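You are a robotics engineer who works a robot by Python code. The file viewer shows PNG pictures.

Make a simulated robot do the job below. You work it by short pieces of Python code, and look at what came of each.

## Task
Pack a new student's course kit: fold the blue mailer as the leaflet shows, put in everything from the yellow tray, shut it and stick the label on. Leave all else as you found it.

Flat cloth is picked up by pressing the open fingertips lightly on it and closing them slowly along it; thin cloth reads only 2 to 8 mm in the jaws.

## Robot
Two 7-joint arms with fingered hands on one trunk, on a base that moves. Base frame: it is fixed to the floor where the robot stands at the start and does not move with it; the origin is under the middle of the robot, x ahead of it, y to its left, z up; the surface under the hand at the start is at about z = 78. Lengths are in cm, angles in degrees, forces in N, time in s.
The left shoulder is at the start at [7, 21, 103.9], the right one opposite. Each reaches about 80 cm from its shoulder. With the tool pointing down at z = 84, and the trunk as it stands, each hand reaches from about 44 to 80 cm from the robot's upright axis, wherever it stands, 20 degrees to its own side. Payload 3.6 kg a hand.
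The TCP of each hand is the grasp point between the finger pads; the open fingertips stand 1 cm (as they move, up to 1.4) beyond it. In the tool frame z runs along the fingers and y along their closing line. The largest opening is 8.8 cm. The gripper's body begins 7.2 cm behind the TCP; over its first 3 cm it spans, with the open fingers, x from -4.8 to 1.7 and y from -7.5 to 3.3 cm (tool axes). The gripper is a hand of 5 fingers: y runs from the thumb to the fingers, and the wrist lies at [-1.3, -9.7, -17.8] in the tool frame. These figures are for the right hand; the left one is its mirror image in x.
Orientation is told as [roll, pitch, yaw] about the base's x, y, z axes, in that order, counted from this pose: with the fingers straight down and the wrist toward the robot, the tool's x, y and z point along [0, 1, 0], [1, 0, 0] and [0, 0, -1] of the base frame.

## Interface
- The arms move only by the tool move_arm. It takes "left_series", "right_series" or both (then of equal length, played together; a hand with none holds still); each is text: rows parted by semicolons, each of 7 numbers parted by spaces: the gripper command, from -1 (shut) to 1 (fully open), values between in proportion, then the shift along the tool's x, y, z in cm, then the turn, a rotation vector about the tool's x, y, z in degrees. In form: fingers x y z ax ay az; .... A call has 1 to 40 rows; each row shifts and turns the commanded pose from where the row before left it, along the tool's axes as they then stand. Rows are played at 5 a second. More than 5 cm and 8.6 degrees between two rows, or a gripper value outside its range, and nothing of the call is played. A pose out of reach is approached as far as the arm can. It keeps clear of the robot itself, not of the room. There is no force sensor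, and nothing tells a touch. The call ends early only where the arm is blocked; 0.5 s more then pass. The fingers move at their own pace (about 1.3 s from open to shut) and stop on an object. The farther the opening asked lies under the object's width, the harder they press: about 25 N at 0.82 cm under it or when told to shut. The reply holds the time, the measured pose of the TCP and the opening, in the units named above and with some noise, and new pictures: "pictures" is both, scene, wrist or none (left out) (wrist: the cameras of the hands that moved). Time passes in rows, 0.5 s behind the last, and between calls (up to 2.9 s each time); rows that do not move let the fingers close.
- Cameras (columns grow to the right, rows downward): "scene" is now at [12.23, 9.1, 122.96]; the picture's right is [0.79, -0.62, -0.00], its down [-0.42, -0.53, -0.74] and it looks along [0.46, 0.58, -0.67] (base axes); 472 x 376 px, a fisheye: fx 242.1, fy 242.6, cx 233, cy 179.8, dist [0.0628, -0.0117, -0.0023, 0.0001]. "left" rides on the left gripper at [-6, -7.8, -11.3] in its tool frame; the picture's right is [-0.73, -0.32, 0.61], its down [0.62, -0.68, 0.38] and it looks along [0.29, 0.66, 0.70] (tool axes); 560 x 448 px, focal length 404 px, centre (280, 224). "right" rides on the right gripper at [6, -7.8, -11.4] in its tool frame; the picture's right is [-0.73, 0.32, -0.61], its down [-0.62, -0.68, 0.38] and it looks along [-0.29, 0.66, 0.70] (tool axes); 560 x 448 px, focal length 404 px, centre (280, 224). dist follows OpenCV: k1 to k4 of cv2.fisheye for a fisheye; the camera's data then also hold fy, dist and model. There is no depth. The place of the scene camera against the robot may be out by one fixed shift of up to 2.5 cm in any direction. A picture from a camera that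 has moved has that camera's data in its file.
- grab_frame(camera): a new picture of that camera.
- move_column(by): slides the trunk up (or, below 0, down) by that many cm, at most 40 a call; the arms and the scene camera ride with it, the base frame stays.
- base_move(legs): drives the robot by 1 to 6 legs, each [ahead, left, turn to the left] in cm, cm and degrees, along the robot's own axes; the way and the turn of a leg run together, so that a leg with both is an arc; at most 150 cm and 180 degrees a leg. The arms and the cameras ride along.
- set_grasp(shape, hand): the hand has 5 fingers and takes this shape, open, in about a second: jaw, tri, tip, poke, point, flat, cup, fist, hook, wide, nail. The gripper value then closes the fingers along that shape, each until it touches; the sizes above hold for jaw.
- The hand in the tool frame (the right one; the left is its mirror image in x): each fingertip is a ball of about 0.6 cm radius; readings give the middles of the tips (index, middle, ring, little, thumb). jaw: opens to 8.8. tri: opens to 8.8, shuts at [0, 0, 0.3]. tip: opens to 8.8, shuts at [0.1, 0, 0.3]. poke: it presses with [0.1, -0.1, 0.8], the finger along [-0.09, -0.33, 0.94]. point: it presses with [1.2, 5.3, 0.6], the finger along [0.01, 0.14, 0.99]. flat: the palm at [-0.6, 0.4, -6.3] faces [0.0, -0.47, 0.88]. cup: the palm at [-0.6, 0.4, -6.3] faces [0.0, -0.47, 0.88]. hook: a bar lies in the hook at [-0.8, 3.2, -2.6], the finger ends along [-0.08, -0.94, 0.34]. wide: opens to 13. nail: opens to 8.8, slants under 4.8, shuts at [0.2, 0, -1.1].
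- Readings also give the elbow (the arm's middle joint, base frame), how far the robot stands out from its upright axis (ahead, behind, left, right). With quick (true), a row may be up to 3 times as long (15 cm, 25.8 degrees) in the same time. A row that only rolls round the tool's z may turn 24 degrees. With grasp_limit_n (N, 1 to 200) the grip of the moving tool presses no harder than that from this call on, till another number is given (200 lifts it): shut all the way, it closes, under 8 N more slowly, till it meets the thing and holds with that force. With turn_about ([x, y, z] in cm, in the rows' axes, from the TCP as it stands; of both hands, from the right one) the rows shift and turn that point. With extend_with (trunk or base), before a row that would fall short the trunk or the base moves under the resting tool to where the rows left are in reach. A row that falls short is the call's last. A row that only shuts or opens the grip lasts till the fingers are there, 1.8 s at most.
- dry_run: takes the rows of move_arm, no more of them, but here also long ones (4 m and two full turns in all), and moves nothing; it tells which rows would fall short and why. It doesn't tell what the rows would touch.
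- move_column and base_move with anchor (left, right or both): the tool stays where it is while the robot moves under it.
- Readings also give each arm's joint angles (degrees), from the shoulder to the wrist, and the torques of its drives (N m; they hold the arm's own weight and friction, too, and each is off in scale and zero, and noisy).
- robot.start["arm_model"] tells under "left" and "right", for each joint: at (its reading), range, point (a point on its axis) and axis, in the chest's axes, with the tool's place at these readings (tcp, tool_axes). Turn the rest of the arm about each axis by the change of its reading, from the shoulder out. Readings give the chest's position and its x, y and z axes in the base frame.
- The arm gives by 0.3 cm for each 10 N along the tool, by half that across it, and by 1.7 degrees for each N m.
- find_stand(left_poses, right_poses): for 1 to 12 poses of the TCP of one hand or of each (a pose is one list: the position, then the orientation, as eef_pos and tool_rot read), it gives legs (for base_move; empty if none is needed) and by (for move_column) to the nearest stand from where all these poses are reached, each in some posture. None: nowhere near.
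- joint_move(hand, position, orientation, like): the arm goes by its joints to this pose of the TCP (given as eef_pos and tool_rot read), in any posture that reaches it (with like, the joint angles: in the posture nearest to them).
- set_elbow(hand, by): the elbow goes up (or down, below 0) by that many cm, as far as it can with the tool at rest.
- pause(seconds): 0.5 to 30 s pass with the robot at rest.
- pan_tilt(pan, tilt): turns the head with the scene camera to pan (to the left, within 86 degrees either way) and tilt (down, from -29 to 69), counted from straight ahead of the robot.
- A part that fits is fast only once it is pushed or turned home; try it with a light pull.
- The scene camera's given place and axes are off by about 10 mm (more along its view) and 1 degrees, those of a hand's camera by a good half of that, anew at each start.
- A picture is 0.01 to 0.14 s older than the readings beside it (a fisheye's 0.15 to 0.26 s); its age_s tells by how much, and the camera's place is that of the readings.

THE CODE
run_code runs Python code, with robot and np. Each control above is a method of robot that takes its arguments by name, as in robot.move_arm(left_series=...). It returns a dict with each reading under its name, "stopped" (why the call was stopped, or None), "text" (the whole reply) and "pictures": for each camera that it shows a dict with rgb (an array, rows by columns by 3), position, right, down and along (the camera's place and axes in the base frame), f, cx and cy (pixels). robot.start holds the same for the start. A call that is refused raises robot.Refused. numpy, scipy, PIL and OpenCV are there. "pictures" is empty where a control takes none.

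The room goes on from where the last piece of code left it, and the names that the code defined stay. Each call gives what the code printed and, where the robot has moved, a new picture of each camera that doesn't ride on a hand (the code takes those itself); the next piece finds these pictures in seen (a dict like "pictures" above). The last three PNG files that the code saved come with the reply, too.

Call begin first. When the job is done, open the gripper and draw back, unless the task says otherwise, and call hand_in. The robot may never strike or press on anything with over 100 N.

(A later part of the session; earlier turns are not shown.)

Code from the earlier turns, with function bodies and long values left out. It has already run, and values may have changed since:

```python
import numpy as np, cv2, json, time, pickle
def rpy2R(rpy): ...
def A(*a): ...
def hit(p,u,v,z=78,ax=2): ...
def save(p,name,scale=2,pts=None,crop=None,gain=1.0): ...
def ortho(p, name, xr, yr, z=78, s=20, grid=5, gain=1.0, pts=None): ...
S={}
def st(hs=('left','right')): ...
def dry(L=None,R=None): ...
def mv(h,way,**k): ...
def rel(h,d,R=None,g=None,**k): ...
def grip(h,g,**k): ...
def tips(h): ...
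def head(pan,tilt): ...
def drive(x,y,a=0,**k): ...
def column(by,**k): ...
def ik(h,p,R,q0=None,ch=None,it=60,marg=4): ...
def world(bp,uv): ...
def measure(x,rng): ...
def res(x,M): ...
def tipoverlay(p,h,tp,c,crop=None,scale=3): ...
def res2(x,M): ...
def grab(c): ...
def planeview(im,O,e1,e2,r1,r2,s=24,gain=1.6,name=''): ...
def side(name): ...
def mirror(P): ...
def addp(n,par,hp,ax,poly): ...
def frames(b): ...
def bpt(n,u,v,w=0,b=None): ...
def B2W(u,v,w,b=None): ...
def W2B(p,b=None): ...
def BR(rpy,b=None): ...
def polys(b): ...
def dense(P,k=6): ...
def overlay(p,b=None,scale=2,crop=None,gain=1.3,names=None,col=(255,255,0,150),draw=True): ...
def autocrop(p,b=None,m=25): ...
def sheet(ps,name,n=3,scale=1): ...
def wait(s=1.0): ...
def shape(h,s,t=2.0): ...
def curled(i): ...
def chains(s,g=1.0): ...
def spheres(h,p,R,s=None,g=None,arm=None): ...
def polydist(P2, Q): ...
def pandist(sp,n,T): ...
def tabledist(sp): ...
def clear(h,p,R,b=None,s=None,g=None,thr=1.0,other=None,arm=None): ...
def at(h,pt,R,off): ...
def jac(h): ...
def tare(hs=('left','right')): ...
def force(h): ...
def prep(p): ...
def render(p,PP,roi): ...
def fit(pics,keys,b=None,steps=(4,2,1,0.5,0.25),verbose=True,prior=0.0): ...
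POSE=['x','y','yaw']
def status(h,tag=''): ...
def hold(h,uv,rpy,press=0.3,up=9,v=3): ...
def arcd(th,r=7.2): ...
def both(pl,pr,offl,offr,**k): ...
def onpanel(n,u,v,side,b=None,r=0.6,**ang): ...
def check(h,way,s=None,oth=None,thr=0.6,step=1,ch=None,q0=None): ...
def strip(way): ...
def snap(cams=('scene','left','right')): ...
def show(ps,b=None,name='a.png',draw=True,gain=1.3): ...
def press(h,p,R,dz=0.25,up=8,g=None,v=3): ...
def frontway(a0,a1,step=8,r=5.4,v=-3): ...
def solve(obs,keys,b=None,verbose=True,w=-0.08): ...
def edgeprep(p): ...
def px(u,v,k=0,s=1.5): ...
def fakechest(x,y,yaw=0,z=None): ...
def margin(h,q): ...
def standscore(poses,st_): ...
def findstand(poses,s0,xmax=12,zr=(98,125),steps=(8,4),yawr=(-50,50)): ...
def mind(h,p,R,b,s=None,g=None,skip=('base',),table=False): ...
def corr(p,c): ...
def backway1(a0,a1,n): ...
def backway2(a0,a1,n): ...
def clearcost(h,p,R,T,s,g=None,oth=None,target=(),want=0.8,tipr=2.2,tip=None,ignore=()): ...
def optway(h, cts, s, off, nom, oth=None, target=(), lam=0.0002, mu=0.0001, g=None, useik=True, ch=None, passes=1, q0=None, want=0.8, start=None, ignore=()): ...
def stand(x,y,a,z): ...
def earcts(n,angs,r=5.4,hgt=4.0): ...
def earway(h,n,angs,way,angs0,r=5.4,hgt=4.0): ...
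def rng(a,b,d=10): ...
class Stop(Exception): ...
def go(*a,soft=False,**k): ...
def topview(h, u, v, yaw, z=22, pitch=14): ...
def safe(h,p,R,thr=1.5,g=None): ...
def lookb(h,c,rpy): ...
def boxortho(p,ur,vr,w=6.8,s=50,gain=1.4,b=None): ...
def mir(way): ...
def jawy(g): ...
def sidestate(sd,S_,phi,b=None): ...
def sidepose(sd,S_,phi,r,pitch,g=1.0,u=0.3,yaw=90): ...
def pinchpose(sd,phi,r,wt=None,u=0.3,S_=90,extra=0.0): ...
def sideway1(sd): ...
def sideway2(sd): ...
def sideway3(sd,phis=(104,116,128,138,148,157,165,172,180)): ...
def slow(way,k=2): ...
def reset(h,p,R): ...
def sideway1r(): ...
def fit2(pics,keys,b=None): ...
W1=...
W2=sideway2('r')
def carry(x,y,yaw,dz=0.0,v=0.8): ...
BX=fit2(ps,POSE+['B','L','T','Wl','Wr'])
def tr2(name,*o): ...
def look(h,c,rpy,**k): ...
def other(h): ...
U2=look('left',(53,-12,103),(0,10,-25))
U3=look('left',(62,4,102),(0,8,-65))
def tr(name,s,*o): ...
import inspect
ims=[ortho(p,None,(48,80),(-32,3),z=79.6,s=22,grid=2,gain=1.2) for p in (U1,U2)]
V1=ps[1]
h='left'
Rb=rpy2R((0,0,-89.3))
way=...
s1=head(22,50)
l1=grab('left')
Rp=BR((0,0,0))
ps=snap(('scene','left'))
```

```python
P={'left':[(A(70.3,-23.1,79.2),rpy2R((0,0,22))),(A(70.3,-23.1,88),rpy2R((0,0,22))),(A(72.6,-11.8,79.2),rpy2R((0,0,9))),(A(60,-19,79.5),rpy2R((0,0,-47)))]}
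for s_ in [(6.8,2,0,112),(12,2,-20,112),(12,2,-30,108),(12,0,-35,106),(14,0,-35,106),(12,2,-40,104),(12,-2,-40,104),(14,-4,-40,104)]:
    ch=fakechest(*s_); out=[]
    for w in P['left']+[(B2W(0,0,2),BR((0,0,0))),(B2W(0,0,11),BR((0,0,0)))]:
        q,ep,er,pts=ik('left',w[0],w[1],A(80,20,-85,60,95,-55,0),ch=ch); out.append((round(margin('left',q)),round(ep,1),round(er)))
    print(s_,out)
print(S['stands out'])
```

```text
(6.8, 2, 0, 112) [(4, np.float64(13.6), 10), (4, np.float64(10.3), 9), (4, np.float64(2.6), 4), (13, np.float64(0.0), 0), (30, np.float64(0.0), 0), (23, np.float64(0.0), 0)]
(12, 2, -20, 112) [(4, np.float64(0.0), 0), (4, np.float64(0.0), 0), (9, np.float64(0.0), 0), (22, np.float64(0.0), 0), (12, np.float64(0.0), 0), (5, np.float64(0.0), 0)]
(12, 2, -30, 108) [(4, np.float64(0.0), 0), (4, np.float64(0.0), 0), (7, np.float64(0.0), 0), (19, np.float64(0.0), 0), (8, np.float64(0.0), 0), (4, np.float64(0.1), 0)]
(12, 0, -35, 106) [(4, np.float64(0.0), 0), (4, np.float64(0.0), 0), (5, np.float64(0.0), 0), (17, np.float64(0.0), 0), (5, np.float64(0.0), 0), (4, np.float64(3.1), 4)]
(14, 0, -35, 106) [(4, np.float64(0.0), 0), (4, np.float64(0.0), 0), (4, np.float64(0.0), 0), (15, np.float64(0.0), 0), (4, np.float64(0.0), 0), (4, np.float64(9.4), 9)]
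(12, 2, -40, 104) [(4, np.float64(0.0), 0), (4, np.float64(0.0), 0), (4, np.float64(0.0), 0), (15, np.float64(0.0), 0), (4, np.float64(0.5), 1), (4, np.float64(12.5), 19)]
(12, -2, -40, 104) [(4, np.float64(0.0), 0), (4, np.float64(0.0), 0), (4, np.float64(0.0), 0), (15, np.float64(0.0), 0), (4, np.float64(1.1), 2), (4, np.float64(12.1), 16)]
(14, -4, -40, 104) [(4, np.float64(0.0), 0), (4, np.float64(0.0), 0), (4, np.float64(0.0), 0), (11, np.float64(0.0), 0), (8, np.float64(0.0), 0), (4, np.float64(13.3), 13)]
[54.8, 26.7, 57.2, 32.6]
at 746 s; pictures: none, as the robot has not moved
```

```python
for s_ in [(12,2,-20,112),(12,2,-20,118),(14,2,-25,118),(14,2,-25,122),(14,0,-30,122)]:
    ch=fakechest(*s_); print(s_)
    for w in P['left']+[(B2W(0,0,2),BR((0,0,0))),(B2W(0,0,11),BR((0,0,0)))]:
        q,ep,er,pts=ik('left',w[0],w[1],A(80,20,-85,60,95,-55,0),ch=ch); print('   ',q.round(),round(margin('left',q)),round(ep,1),round(er))
```

```text
(12, 2, -20, 112)
    [  78.  -16. -107.   32.   57.  -77.  101.] 4 0.0 0
    [  97.  -14. -124.   45.   83.  -77.  105.] 4 0.0 0
    [  85.   14. -111.   75.   52.  -72.  104.] 9 0.0 0
    [ 73.  21. -96.  96.  40. -59.  63.] 22 0.0 0
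    [ 53. 111. -96. 132.  20. -35.  84.] 12 0.0 0
    [ 66. 122. -88. 139.  52. -43.  56.] 5 0.0 0
(12, 2, -20, 118)
    [ 66. -19. -90.  22.  35. -72.  98.] 4 0.6 2
    [  85.  -15. -116.   38.   69.  -77.  104.] 4 0.0 0
    [  73.   13. -103.   67.   41.  -71.  101.] 10 0.0 0
    [ 63.  19. -92.  89.  32. -56.  59.] 25 0.0 0
    [ 42. 102. -96. 125.   1. -34. 103.] 19 0.0 0
    [ 57. 115. -94. 135.  31. -36.  74.] 9 0.0 0
(14, 2, -25, 118)
    [  73.   -8. -108.   41.   52.  -77.  111.] 4 0.0 0
    [  92.   -6. -123.   56.   75.  -77.  116.] 4 0.0 0
    [  76.   21. -108.   79.   42.  -73.  110.] 8 0.0 0
    [ 62.  26. -94.  97.  29. -59.  66.] 22 0.0 0
    [  46.  109. -108.  128.  -12.  -34.  116.] 16 0.0 0
    [  59.  126. -102.  138.   24.  -32.   78.] 6 0.0 0
(14, 2, -25, 122)
    [ 63. -14. -93.  25.  36. -73. 104.] 8 0.0 0
    [  84.   -7. -119.   51.   67.  -77.  115.] 4 0.0 0
    [  67.   19. -101.   72.   34.  -72.  107.] 9 0.0 0
    [ 55.  24. -90.  92.  24. -56.  64.] 25 0.0 0
    [  35.  101. -103.  122.  -22.  -38.  128.] 22 0.0 0
    [  55.  119. -107.  134.    6.  -32.   95.] 10 0.0 0
(14, 0, -30, 122)
    [  70.    3. -109.   51.   49.  -76.  118.] 5 0.0 0
    [  89.    5. -123.   67.   68.  -77.  124.] 4 0.0 0
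    [  66.   31. -102.   82.   33.  -74.  111.] 7 0.0 0
    [ 53.  34. -89. 100.  21. -57.  67.] 24 0.0 0
    [  49.  107. -122.  119.  -32.  -34.  137.] 25 0.0 0
    [  62.  128. -116.  131.    6.  -24.   91.] 13 0.0 0
at 746 s; pictures: none, as the robot has not moved
```

```python
mv(h,[(A(52,28,94),rpy2R((0,0,0))),(A(52,14,95),rpy2R((0,0,-10)))],quiet=True)
shape(h,'tip',t=0)
drive(12,1.5,-25); column(118-S['chest position'][2]); st()
s1=head(3,52)
Rm=rpy2R((-10,0,22))
dry(L=[(A(62,-14,88),rpy2R((-5,0,5))),(A(69,-21,87),Rm),(A(70.3,-23.1,79.2),Rm)])
save(s1,'s_t.png',2.5,gain=1.2)
```

```text
base [ 12.28   1.8  -24.9 ] None
chest [10.55, 6.0, 117.89] None
left p [ 57.73  -6.77 100.93] rpy [ -0.1   0.  -35. ] w 8.35  err [0. 0. 0.] 0.0deg q [ 107   49 -106  132   58  -71   81] elb [ 56.  28. 124.]
right p [  4.65 -25.28  55.21] rpy [ -7.7  29.3 -20. ] w 0.83  err [0. 0. 0.] 0.0deg q [-52  12  -1 100   0 -40   2] elb [-13. -17.  97.]
every row is in reach
left fingertips at the last pose, as now bent (base frame): [[77.6, 7.0, 79.2], [72.8, 4.6, 83.2], [71.6, 5.4, 83.7], [70.8, 6.1, 83.9], [70.4, 0.3, 79.3]]
at 755 s; pictures: scene, s_t.png
```

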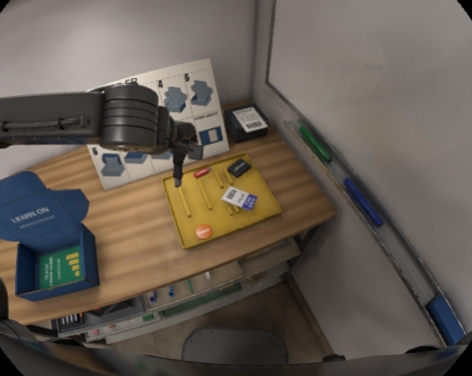

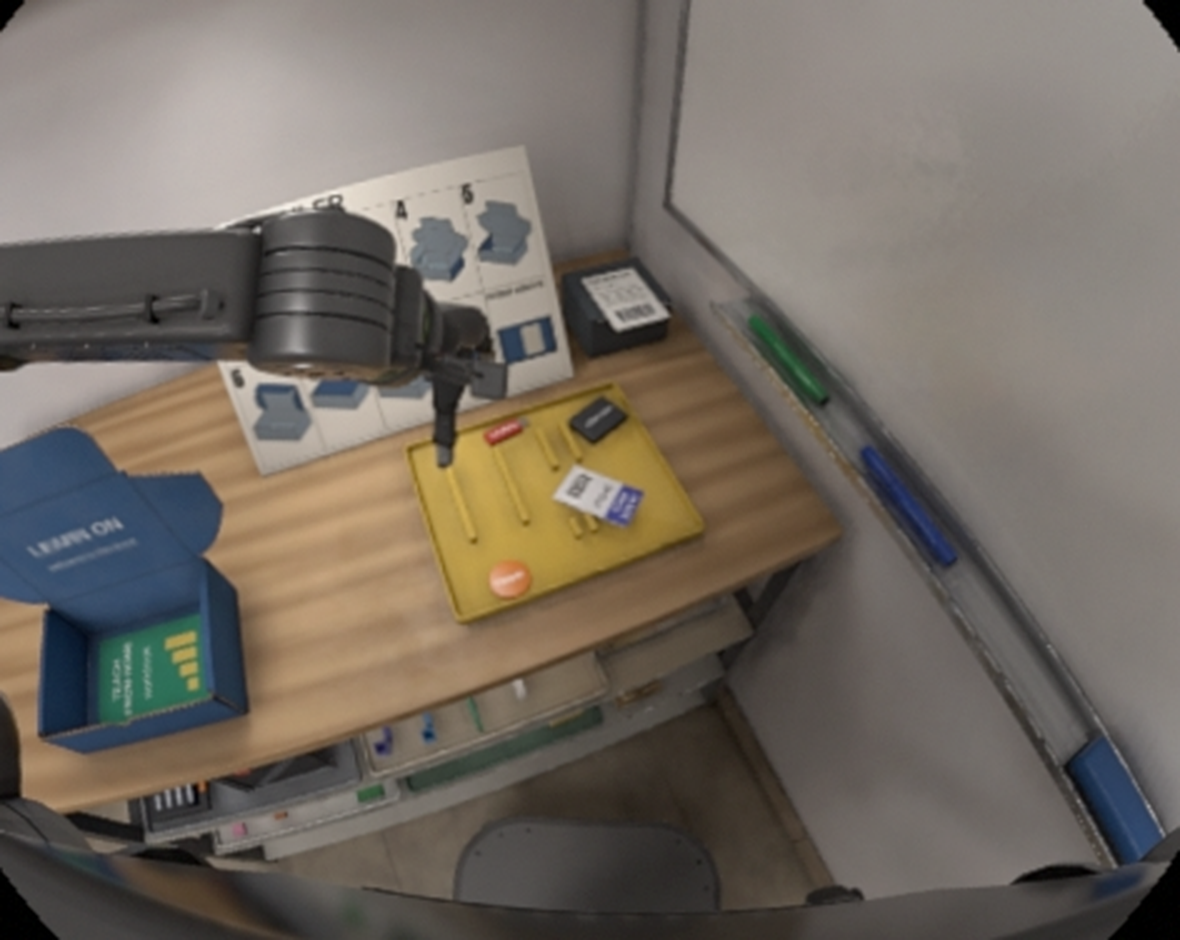

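```python
mv(h,[(A(66,-4,86),rpy2R((0,10,-35)))]); wait(0.4); W1=grab('left')
mv(h,[(A(66,-14,87),rpy2R((-5,0,-15)))]); wait(0.4); W2=grab('left')
save(W1,'w1.png',2,gain=1.2); save(W2,'w2.png',2,gain=1.2)
ims=[ortho(p,None,(62,78),(-29,-6),z=79.5,s=34,grid=1,gain=1.2) for p in (W1,W2)]
sheet(ims,'w_ortho.png',2)
```

```text
left p [66.11 -4.15 86.17] rpy [  0.2   9.7 -35.1] w 8.35  err [ 0.11 -0.15  0.17] 0.4deg q [  90   47 -114  107   56  -53   65] elb [ 56.  27. 117.]
Traceback (most recent call last):
  File "code109", line 1, in <module>
    mv(h,[(A(66,-4,86),rpy2R((0,10,-35)))]); wait(0.4); W1=grab('left')
                                             ~~~~^^^^^
Refused: 0.4 is not a number from 0.5 to 30
at 756 s; pictures: scene
```

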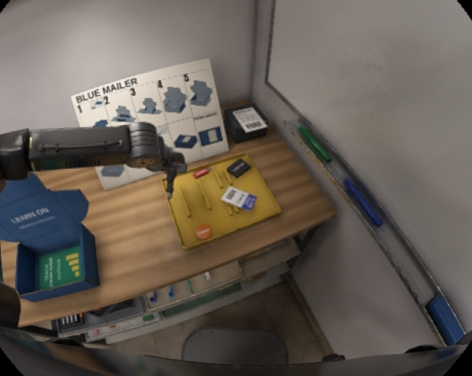

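```python
wait(0.5); W1=grab('left')
mv(h,[(A(66,-14,87),rpy2R((-5,0,-15)))]); wait(0.5); W2=grab('left')
save(W1,'w1.png',2,gain=1.2); save(W2,'w2.png',2,gain=1.2)
ims=[ortho(p,None,(62,78),(-29,-6),z=79.5,s=34,grid=1,gain=1.2) for p in (W1,W2)]
sheet(ims,'w_ortho.png',2)
```

```text
left p [ 66.07 -13.93  87.07] rpy [ -5.1   0.  -14.8] w 8.35  err [0.07 0.07 0.07] 0.2deg q [  85   31 -108  101   41  -66   99] elb [ 58.  19. 115.]
at 759 s; pictures: scene, w1.png, w2.png, w_ortho.png
```

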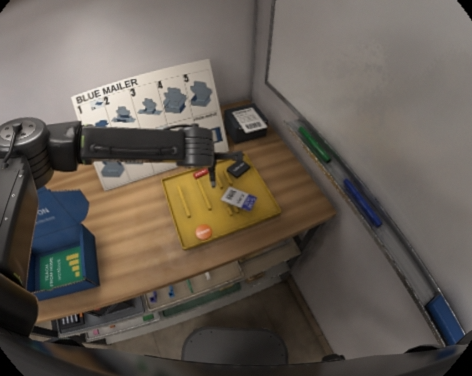

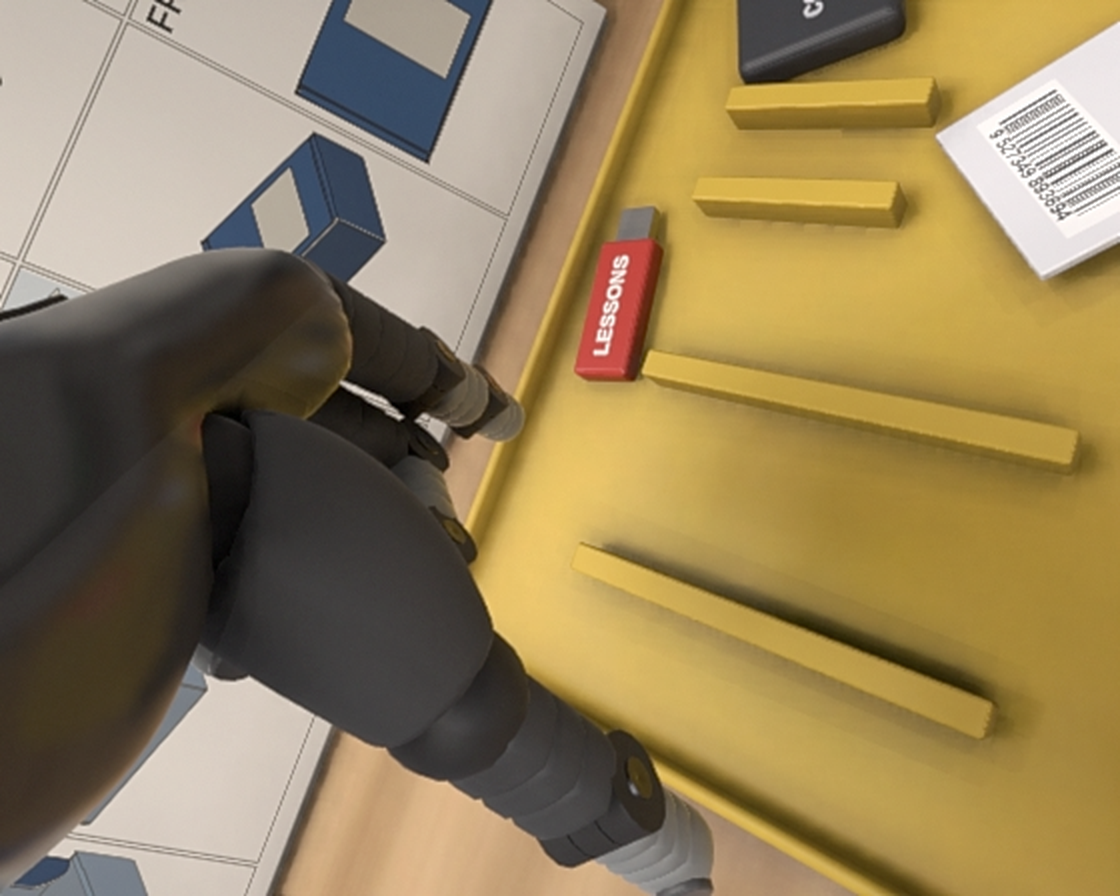

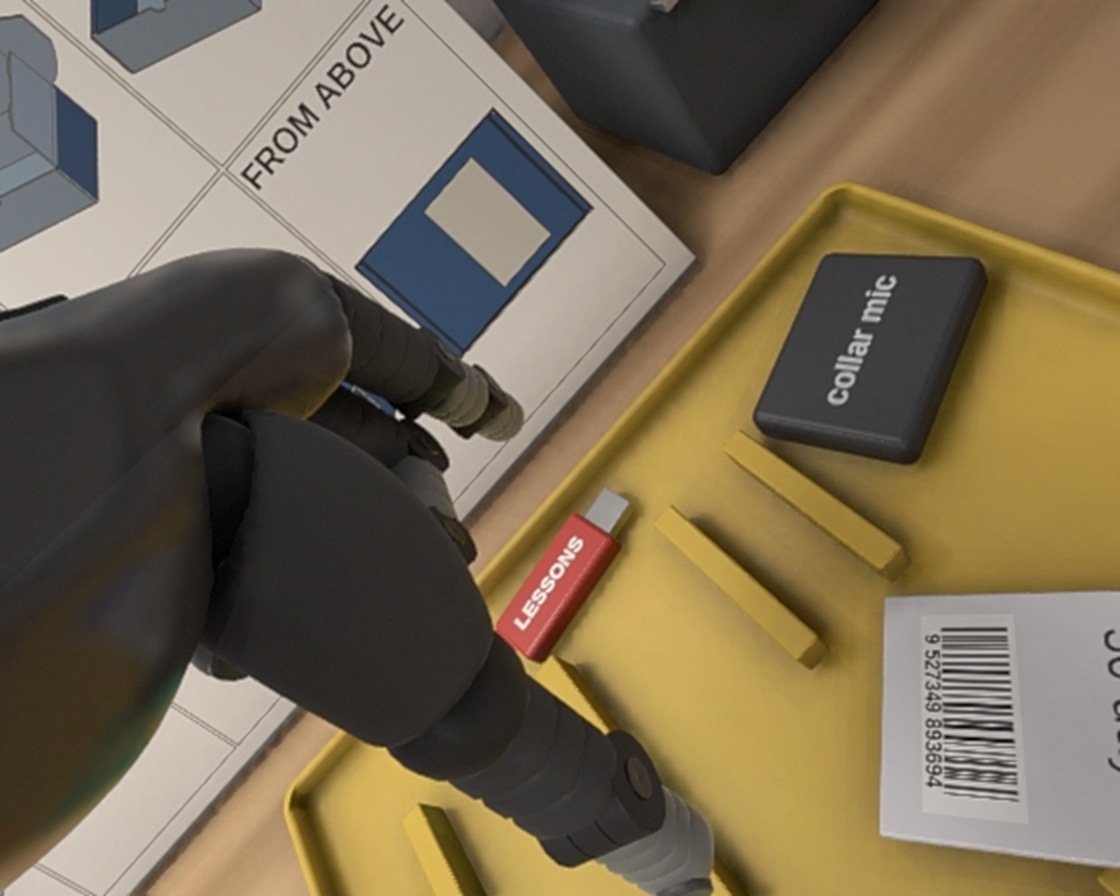

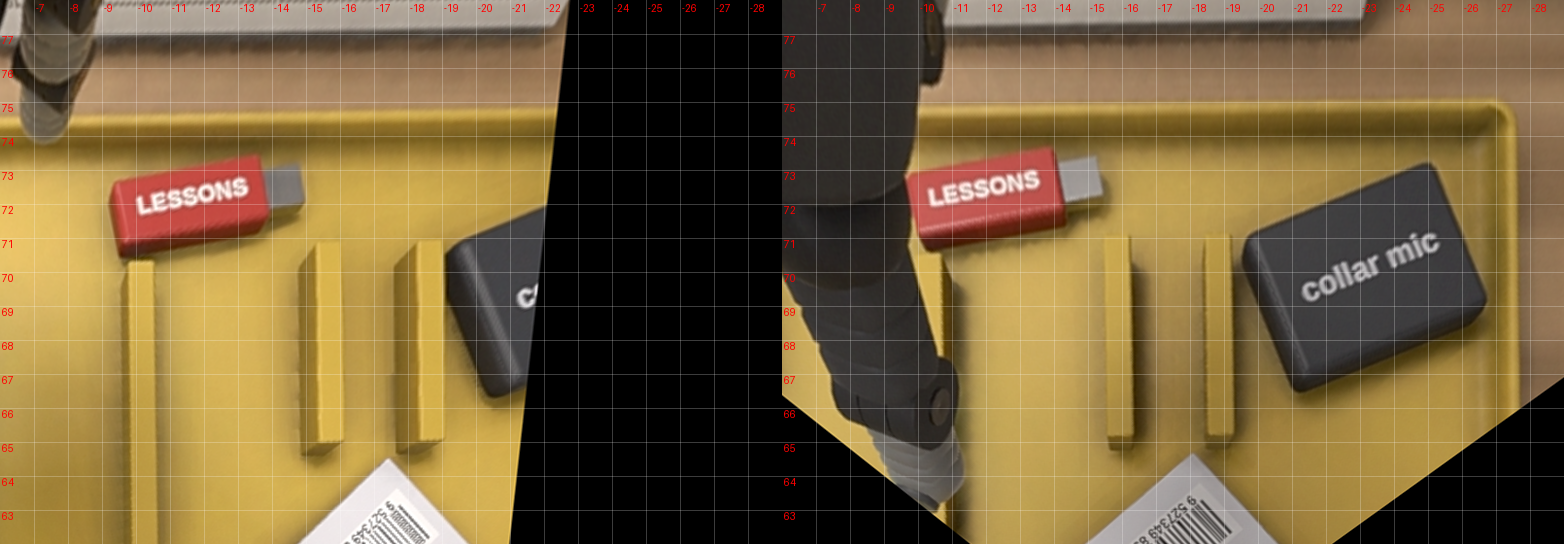

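```python
tr('usb far/plug',2,(W1,607,241),(W2,574,515))
tr('usb near/plug',2,(W1,655,240),(W2,613,538))
tr('usb far/end',2,(W1,577,368),(W2,498,628))
tr('usb near/end',2,(W1,628,368),(W2,533,653))
tr('plug far',2,(W1,624,209),(W2,605,488)); tr('plug near',2,(W1,656,207),(W2,630,502))
tr('rail end',2,(W1,650,350),(W2,556,657))
tr('c1',2,(W1,936,136),(W2,886,598)); tr('c2',2,(W1,1043,275),(W2,881,832))
tr('mic c',2,(W1,812,12),(W2,838,398),(U2,738,196),(V1,555,473))
for z in (79.8,80.0): print([hit(W2,u/2,v/2,z) for u,v in [(828,256),(979,259),(912,450),(756,412)]])
tr('tray corner',2,(W2,840,188),(U2,700,37),(V1,445,465),(U3,572,12))
print([hit(W1,u/2,v/2,79.3) for u,v in [(560,300),(594,220)]],[hit(W2,u/2,v/2,79.3) for u,v in [(540,520),(600,455)]])
```

```text
usb far/plug [ 73.77 -13.89  79.13] [array([-1.5, -0.5]), array([1.2, 1. ])]
usb near/plug [ 72.27 -14.26  78.75] [array([-1.6, -0.5]), array([1.3, 1.1])]
usb far/end [73.05 -9.62 79.02] [array([-0.8, -0.3]), array([0.7, 0.5])]
usb near/end [ 71.44 -10.04  78.82] [array([-1.9, -0.7]), array([1.5, 1.4])]
plug far [ 73.86 -15.19  78.82] [array([-1.4, -0.5]), array([1.2, 0.9])]
plug near [ 72.8  -15.43  78.66] [array([-1.7, -0.6]), array([1.4, 1.2])]
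rail end [ 70.62 -10.63  79.11] [array([-0.6, -0.2]), array([0.5, 0.4])]
c1 [ 65.05 -18.19  78.31] [array([-1.7, -0.3]), array([1.4, 1.1])]
c2 [ 61.33 -14.19  79.13] [array([-2.8, -0.6]), array([2.1, 2.3])]
mic c [ 69.3  -21.46  79.58] [array([-1.1, -1.8]), array([-0.1,  1.1]), array([ 1. , -0.7]), array([0.5, 0.9])]
[array([ 72.86, -24.94,  79.8 ]), array([ 68.95, -26.59,  79.8 ]), array([ 66.6 , -21.32,  79.8 ]), array([ 70.89, -19.86,  79.8 ])]
[array([ 72.69, -24.85,  80.  ]), array([ 68.82, -26.48,  80.  ]), array([ 66.5 , -21.27,  80.  ]), array([ 70.74, -19.82,  80.  ])]
tray corner [ 74.79 -27.27  79.48] [array([-1.3, -0.5]), array([ 0.1, -0.8]), array([-0.7, -1.8]), array([1.4, 2.8])]
[array([ 74.44, -11.6 ,  79.3 ]), array([ 74.34, -14.46,  79.3 ])] [array([ 74.69, -12.95,  79.3 ]), array([ 74.68, -15.86,  79.3 ])]
at 759 s; pictures: none, as the robot has not moved
```

```python
shape(h,'tri')
Rm=rpy2R((-8,0,21))
pm=A(69.9,-23.2,79.4)
mv(h,[(pm+A(0,0,5),Rm,0.36)]); wait(0.5); print(S['left_gripper_width'],np.array(S['left_fingertips'])); print(tips(h))
l1=grab('left'); 
save(l1,'m_a.png',2,gain=1.2,pts=[pm+A(0,0,0.3)]+[t-A(0,0,5) for t in tips(h)[[0,1,4]]]+[A(72.86,-24.94,79.8),A(68.95,-26.59,79.8),A(66.6,-21.32,79.8),A(70.89,-19.86,79.8)])
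```

```text
left p [ 70.12 -23.17  84.57] rpy [-8.1 -0.1 21.1] w 6.17  err [0.22 0.03 0.17] 0.2deg q [  81    2 -108   60   52  -77  120] elb [ 54.   4. 112.]
6.17 [[-0.71  3.45  0.34]
 [ 0.73  3.55  0.26]
 [ 2.13 -0.61 -4.61]
 [ 2.92 -0.66 -5.17]
 [-0.08 -3.71  0.27]]
[[ 73.57 -22.77  84.27]
 [ 73.15 -21.39  84.15]
 [ 68.51 -20.96  88.76]
 [ 68.15 -20.18  89.21]
 [ 66.66 -24.76  84.24]]
at 765 s; pictures: scene, m_a.png
```

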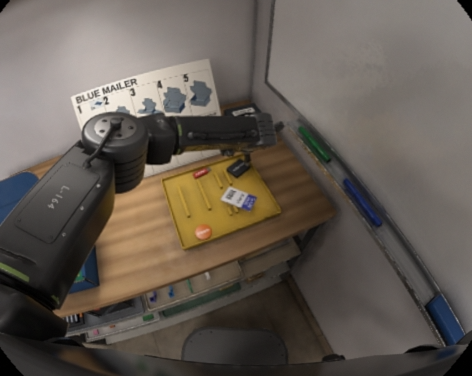

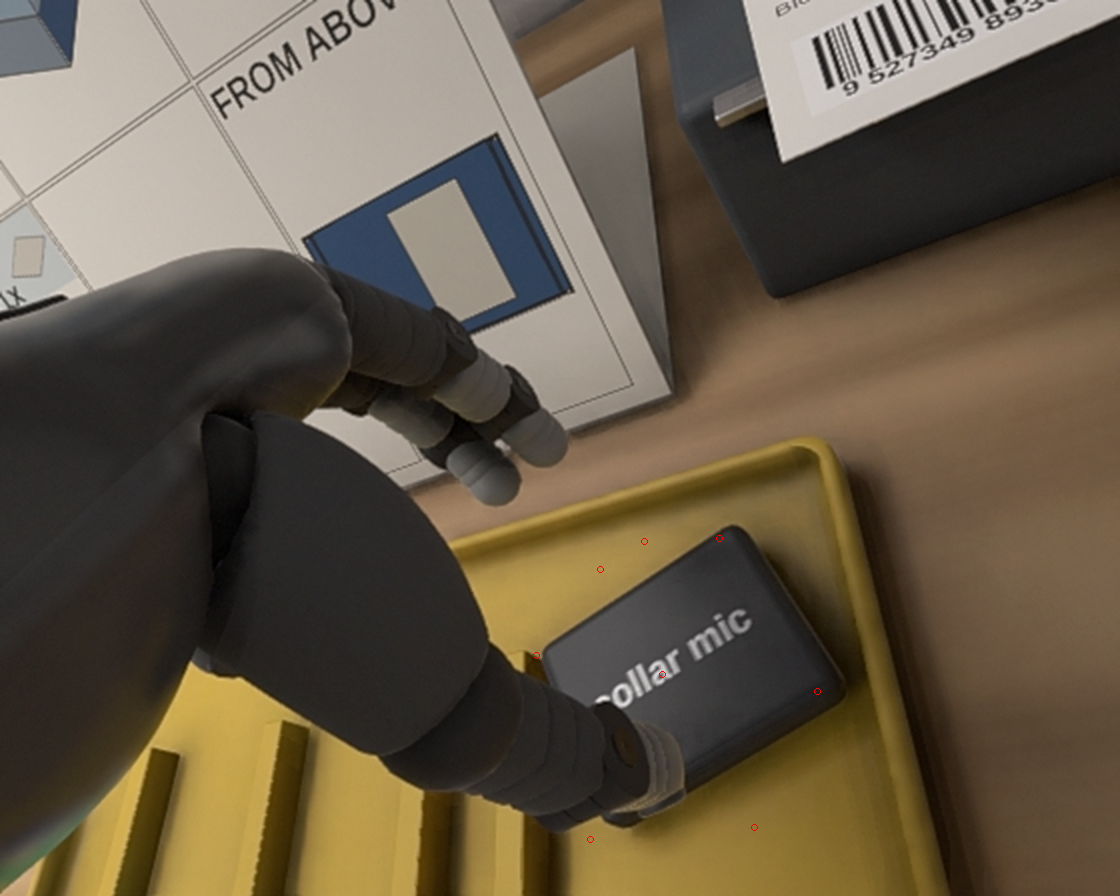

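```python
M1=l1
tr('mic far/right',2,(M1,733,530),(W2,828,256),(U2,708,88))
pm=A(69.8,-23.35,79.35)
mv(h,(pm+A(0,0,1.5),Rm),v=1,quiet=True); tare([h]); mv(h,(pm,Rm),v=0.4,quiet=True); status(h); print(tips(h)[[0,1,4]])
grip(h,-1,grasp_limit_n=10,quiet=True); wait(0.5); status(h); print(S['left_gripper_width'])
la=grab('left')
rel(h,(0,0,1),v=0.4,quiet=True); rel(h,(0,0,3),v=1,quiet=True); wait(0.5); print(S['left_gripper_width'])
lb=grab('left')
sheet([overlay(p,None,1.5,draw=False) for p in (la,lb)],'m_b.png',2)
```

```text
mic far/right [ 73.2  -25.18  79.39] [array([0.1, 0. ]), array([ 0.8, -0.7]), array([-0.5,  0.7])]
 left p [ 69.94 -23.34  79.71] err [0.14 0.01 0.36] F [ 1.2 -0.6  0.7] idx [-0.71  3.45  0.34] th [-0.08 -3.71  0.27]
[[ 73.43 -22.8   79.49]
 [ 73.01 -21.43  79.36]
 [ 66.52 -24.79  79.44]]
 left p [ 70.08 -23.3   79.53] err [0.28 0.05 0.18] F [ 2.4 -0.5  1.6] idx [-0.73  2.68  0.46] th [-0.06 -3.38  0.33]
4.9
4.15
at 772 s; pictures: scene, m_b.png
```

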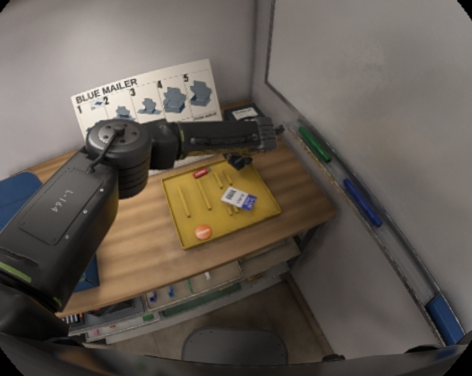

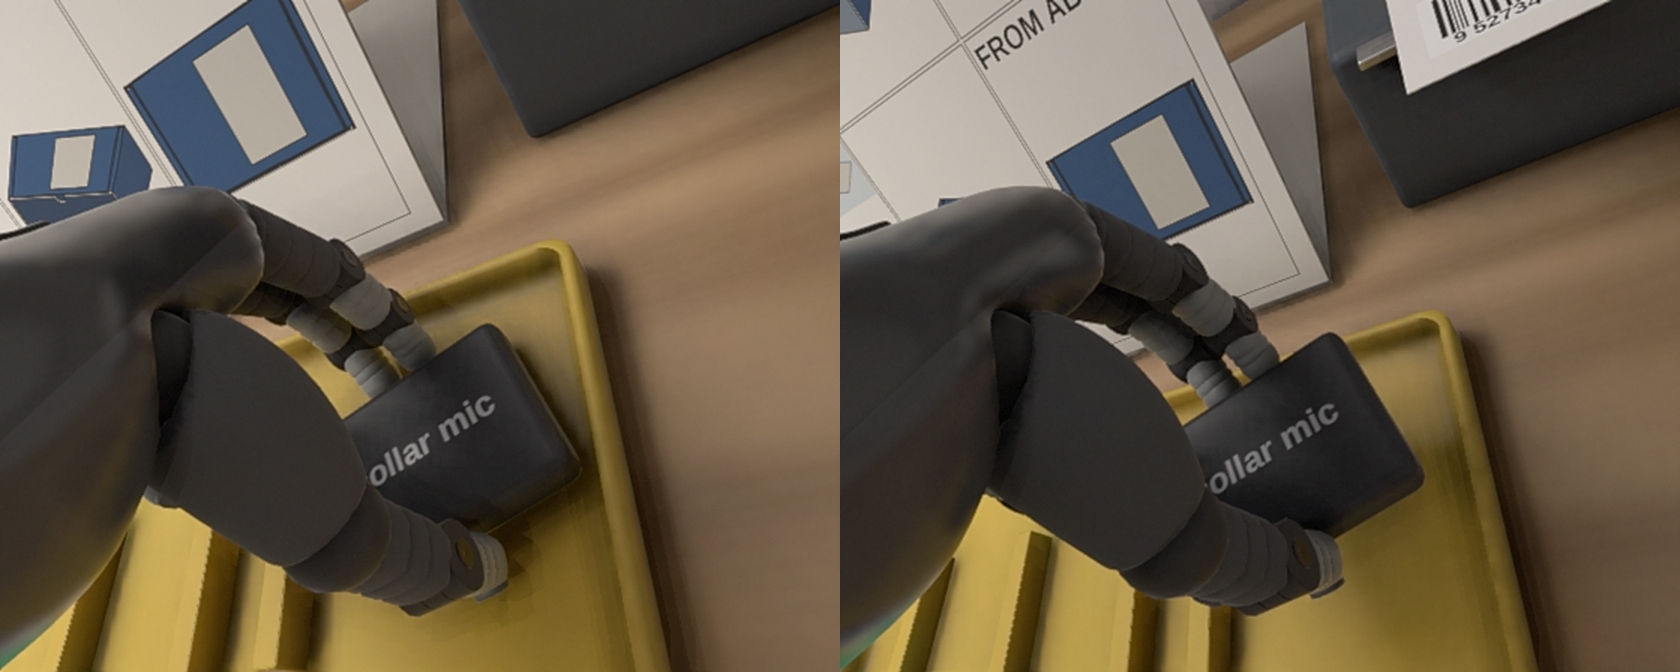

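```python
M2=lb
Rq=rpy2R((-8,0,-5))
way=[(A(65,-18,85.5),rpy2R((-8,0,10))),(A(58,0,86),Rq),(A(56.5,14,88.5),Rq),(B2W(1.0,2.5,10.5),Rq)]
r=dry(L=way+[(B2W(2.2,3.5,2),Rq)])
if 'every row' in r['text']:
    mv(h,way,v=2,w=5); wait(0.5); print(S['left_gripper_width'])
    s1=head(42,52); l1=grab('left')
    sheet([overlay(s1,None,3,(90,60,370,290)),overlay(l1,None,1.5)],'m_c.png',2)
```

```text
left hand would fall short: row 3, 4 (row 3: joint 4 at its end (1 is at the shoulder); short by 3.3 cm and 0.0 degrees; another posture of the arm reaches the last pose; with extend_with the robot looks for a place from which the rows are in reach)
left fingertips at the last pose, as now bent (base frame): [[43.6, 55.9, 80.2], [43.2, 57.2, 79.9], [40.0, 58.6, 85.5], [39.6, 59.5, 85.8], [38.0, 55.1, 80.2]]
at 772 s; pictures: scene
```

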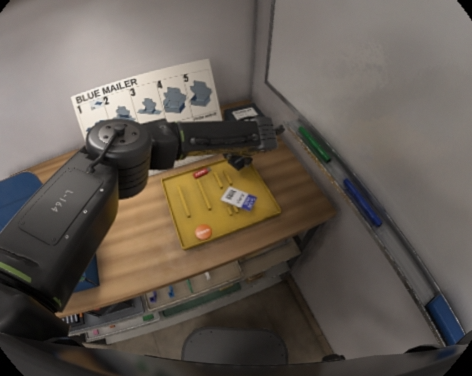

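```python
mv(h,[(A(66,-18,87),rpy2R((-8,0,5))),(A(60,-10,89),rpy2R((-8,0,-20)))],v=2,w=5)
drive(7,3,-5); st(['left'])
way=[(A(55.5,18,89),Rq),(B2W(1.0,2.5,10.5),Rq)]
r=dry(L=way+[(B2W(2.2,3.5,2),Rq)])
if 'every row' in r['text']:
    mv(h,way,v=2,w=5); wait(0.5); print(S['left_gripper_width'])
    s1=head(25,54); l1=grab('left')
    sheet([overlay(s1,None,3,(90,60,370,290)),overlay(l1,None,1.5)],'m_c.png',2)
```

```text
left p [60.01 -9.93 89.21] rpy [ -7.9  -0.3 -20.2] w 4.2  err [0.01 0.07 0.21] 0.4deg q [  94   39 -118  120   37  -64  109] elb [ 58.  23. 118.]
base [ 6.66  2.8  -5.5 ] None
left p [56.09  7.72 89.29] rpy [-8.  -0.2 -0.7] w 4.2  err [0. 0. 0.] 0.0deg q [  94   39 -118  120   37  -64  109] elb [ 43.  38. 119.]
every row is in reach
left fingertips at the last pose, as now bent (base frame): [[43.5, 55.8, 79.9], [43.0, 57.1, 79.6], [39.9, 58.5, 85.3], [39.5, 59.5, 85.5], [37.9, 55.0, 79.8]]
left p [57.12 36.56 88.72] rpy [-8.  -0.1 -5. ] w 4.1  err [-0.11  0.09  0.02] 0.1deg q [ 102   86 -126  112   62  -33   43] elb [ 23.  53. 118.]
4.04
at 782 s; pictures: scene, m_c.png
```

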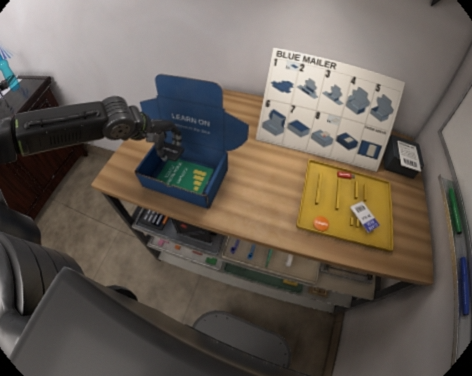

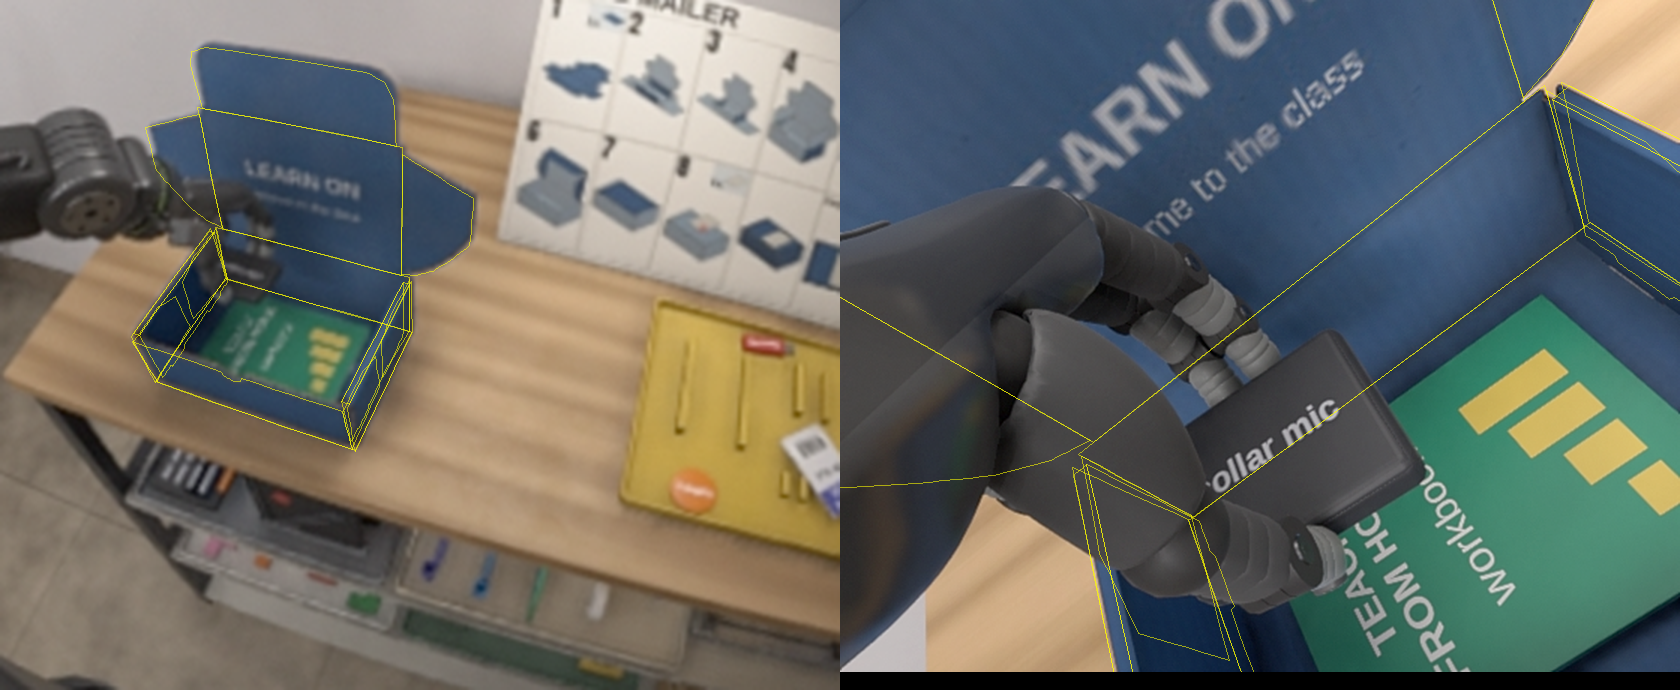

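```python
pp=B2W(2.2,3.3,1.9)
print(clear(h,pp,Rq,None,'tri',0.3,1.5))
mv(h,(pp+A(0,0,1.5),Rq),v=1.5,quiet=True); tare([h]); mv(h,(pp,Rq),v=0.4,quiet=True); status(h)
grip(h,0.3,quiet=True); wait(0.5)
mv(h,[(pp+A(0,0,2),Rq),(B2W(0.5,2,11),Rq)],v=1.2,quiet=True)
ps=snap(('scene','left'))
sheet([overlay(ps[0],None,3,(90,60,370,290)),overlay(ps[1],None,1.5)],'m_d.png',2)
```

```text
{'base': 'middle 0.9', 'B': 'middle 0.0', 'L': 'middle 1.0', 'Pl': 'palm 1.4', 'Il': 'little 1.4', 'table': 'middle 1.1'}
 left p [58.34 37.15 80.35] err [-0.1  -0.1   0.25] F [-0.4 -0.2  5.8] idx [-0.69  2.3   0.3 ] th [ 0.04 -3.34  0.23]
at 789 s; pictures: scene, m_d.png
```

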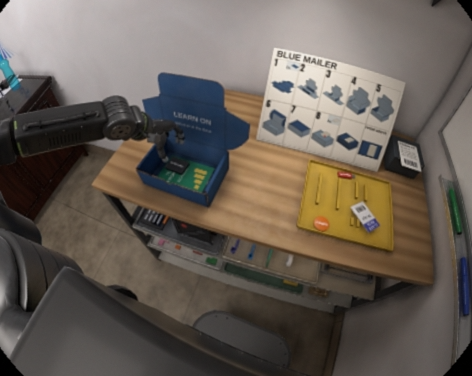

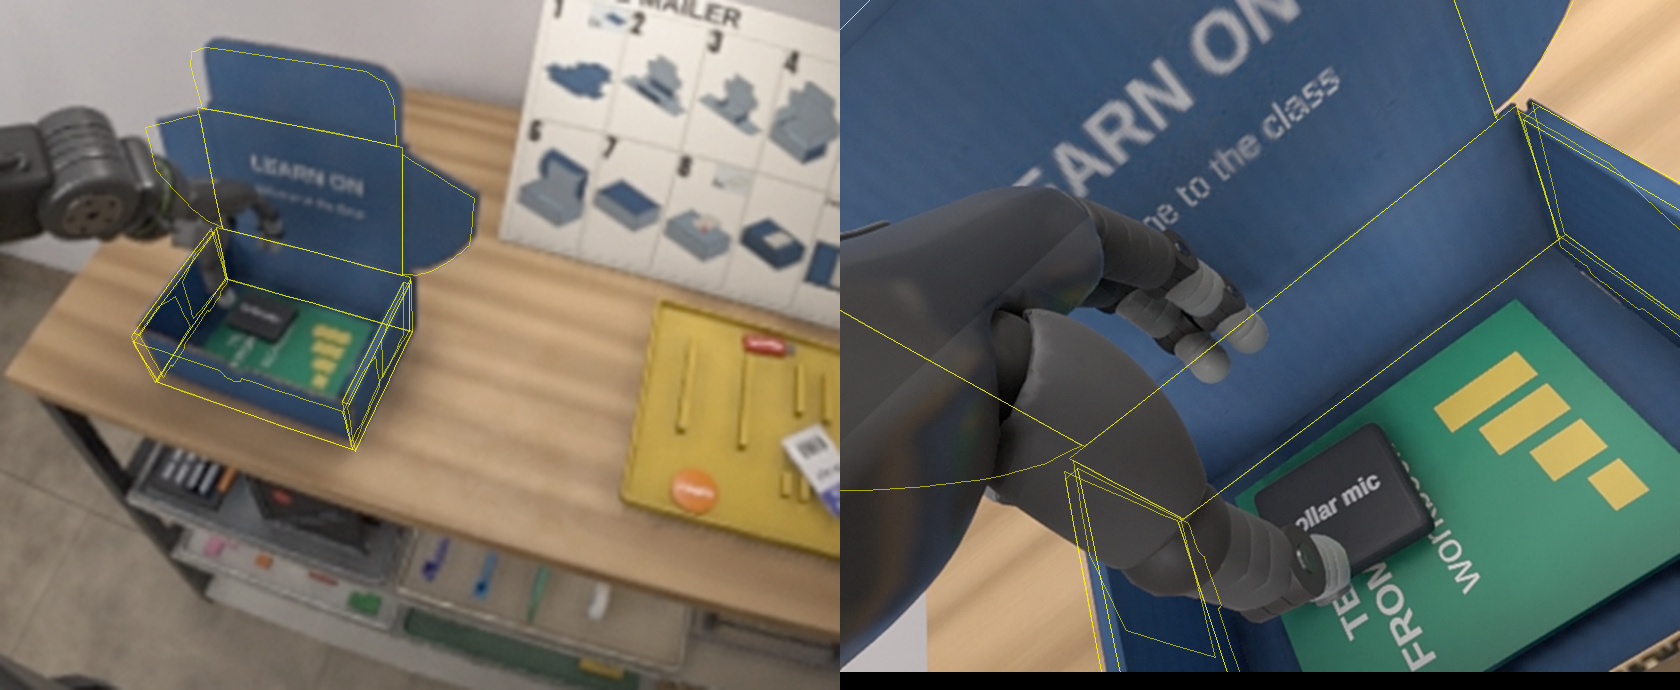

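```python
wait(0.5); ps=snap(('scene','left'))
b=fit(ps,POSE+['B','L'])
sheet([overlay(ps[0],b,3,(90,60,370,290)),overlay(ps[1],b,1.5)],'m_e.png',2)
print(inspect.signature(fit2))
```

```text
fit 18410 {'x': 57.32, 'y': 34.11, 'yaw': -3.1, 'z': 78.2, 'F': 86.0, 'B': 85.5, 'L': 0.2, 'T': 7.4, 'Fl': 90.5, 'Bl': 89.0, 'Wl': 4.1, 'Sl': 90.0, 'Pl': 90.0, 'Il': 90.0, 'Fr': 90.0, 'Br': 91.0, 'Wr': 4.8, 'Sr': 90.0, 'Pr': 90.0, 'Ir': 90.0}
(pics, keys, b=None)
at 790 s; pictures: scene, m_e.png
```

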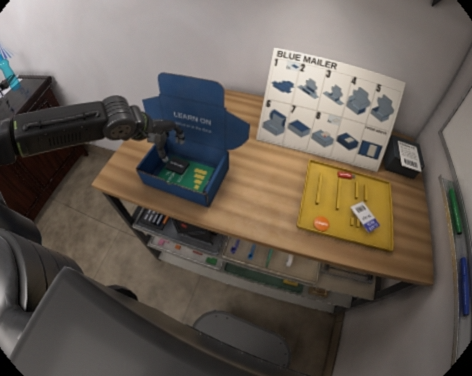

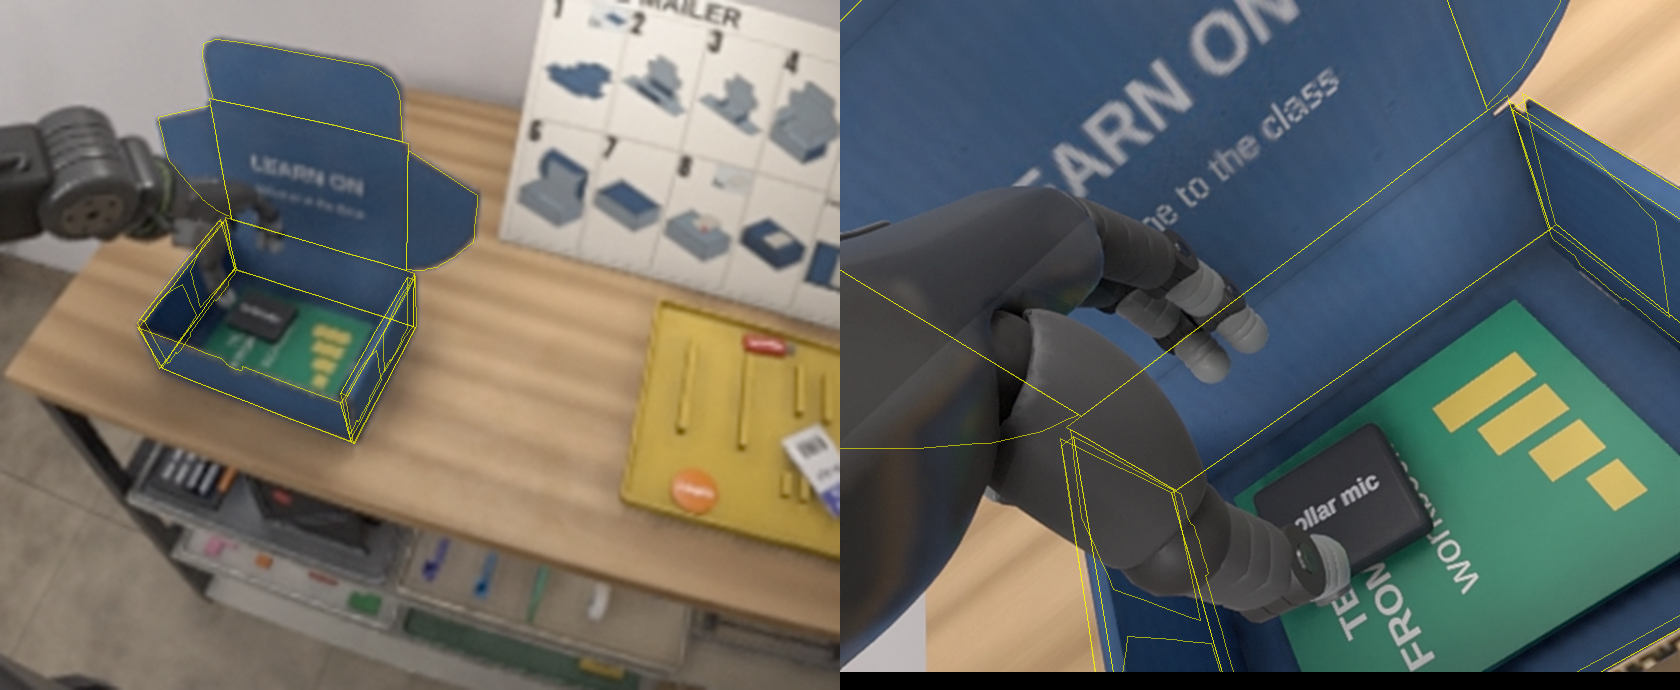

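```python
BX.update(b)
mv(h,[(A(55,20,90),rpy2R((0,0,-15))),(A(54,5,88),rpy2R((0,0,-50)))],quiet=True)
shape(h,'nail',t=0); 
mv(h,[(A(56,-2,83.5),rpy2R((0,-12,-80)),0.2)]); wait(1.5); B1=grab('left')
mv(h,[(A(54.1,-6.7,83),rpy2R((0,0,-75)),0.15)]); wait(0.5); B2=grab('left'); print(S['left_gripper_width'],S['left_fingertips'])
save(B1,'bd1.png',2,gain=1.2); save(B2,'bd2.png',2,gain=1.2)
```

```text
left p [56.03 -1.93 83.3 ] rpy [  0.  -11.9 -80.2] w 5.15  err [ 0.03  0.07 -0.2 ] 0.2deg q [ 100   18 -144   93   64   12   30] elb [ 46.  28. 121.]
left p [54.19 -6.76 82.83] rpy [ -0.2   0.2 -75. ] w 5.04  err [ 0.09 -0.06 -0.17] 0.3deg q [ 103    4 -143   92   75   -3   36] elb [ 46.  21. 123.]
5.04 [[0.0, 3.1, -0.91], [0.69, -0.29, -3.91], [2.08, -0.59, -4.62], [2.96, -0.76, -5.2], [-0.19, -3.22, -1.12]]
at 800 s; pictures: scene, bd1.png, bd2.png
```

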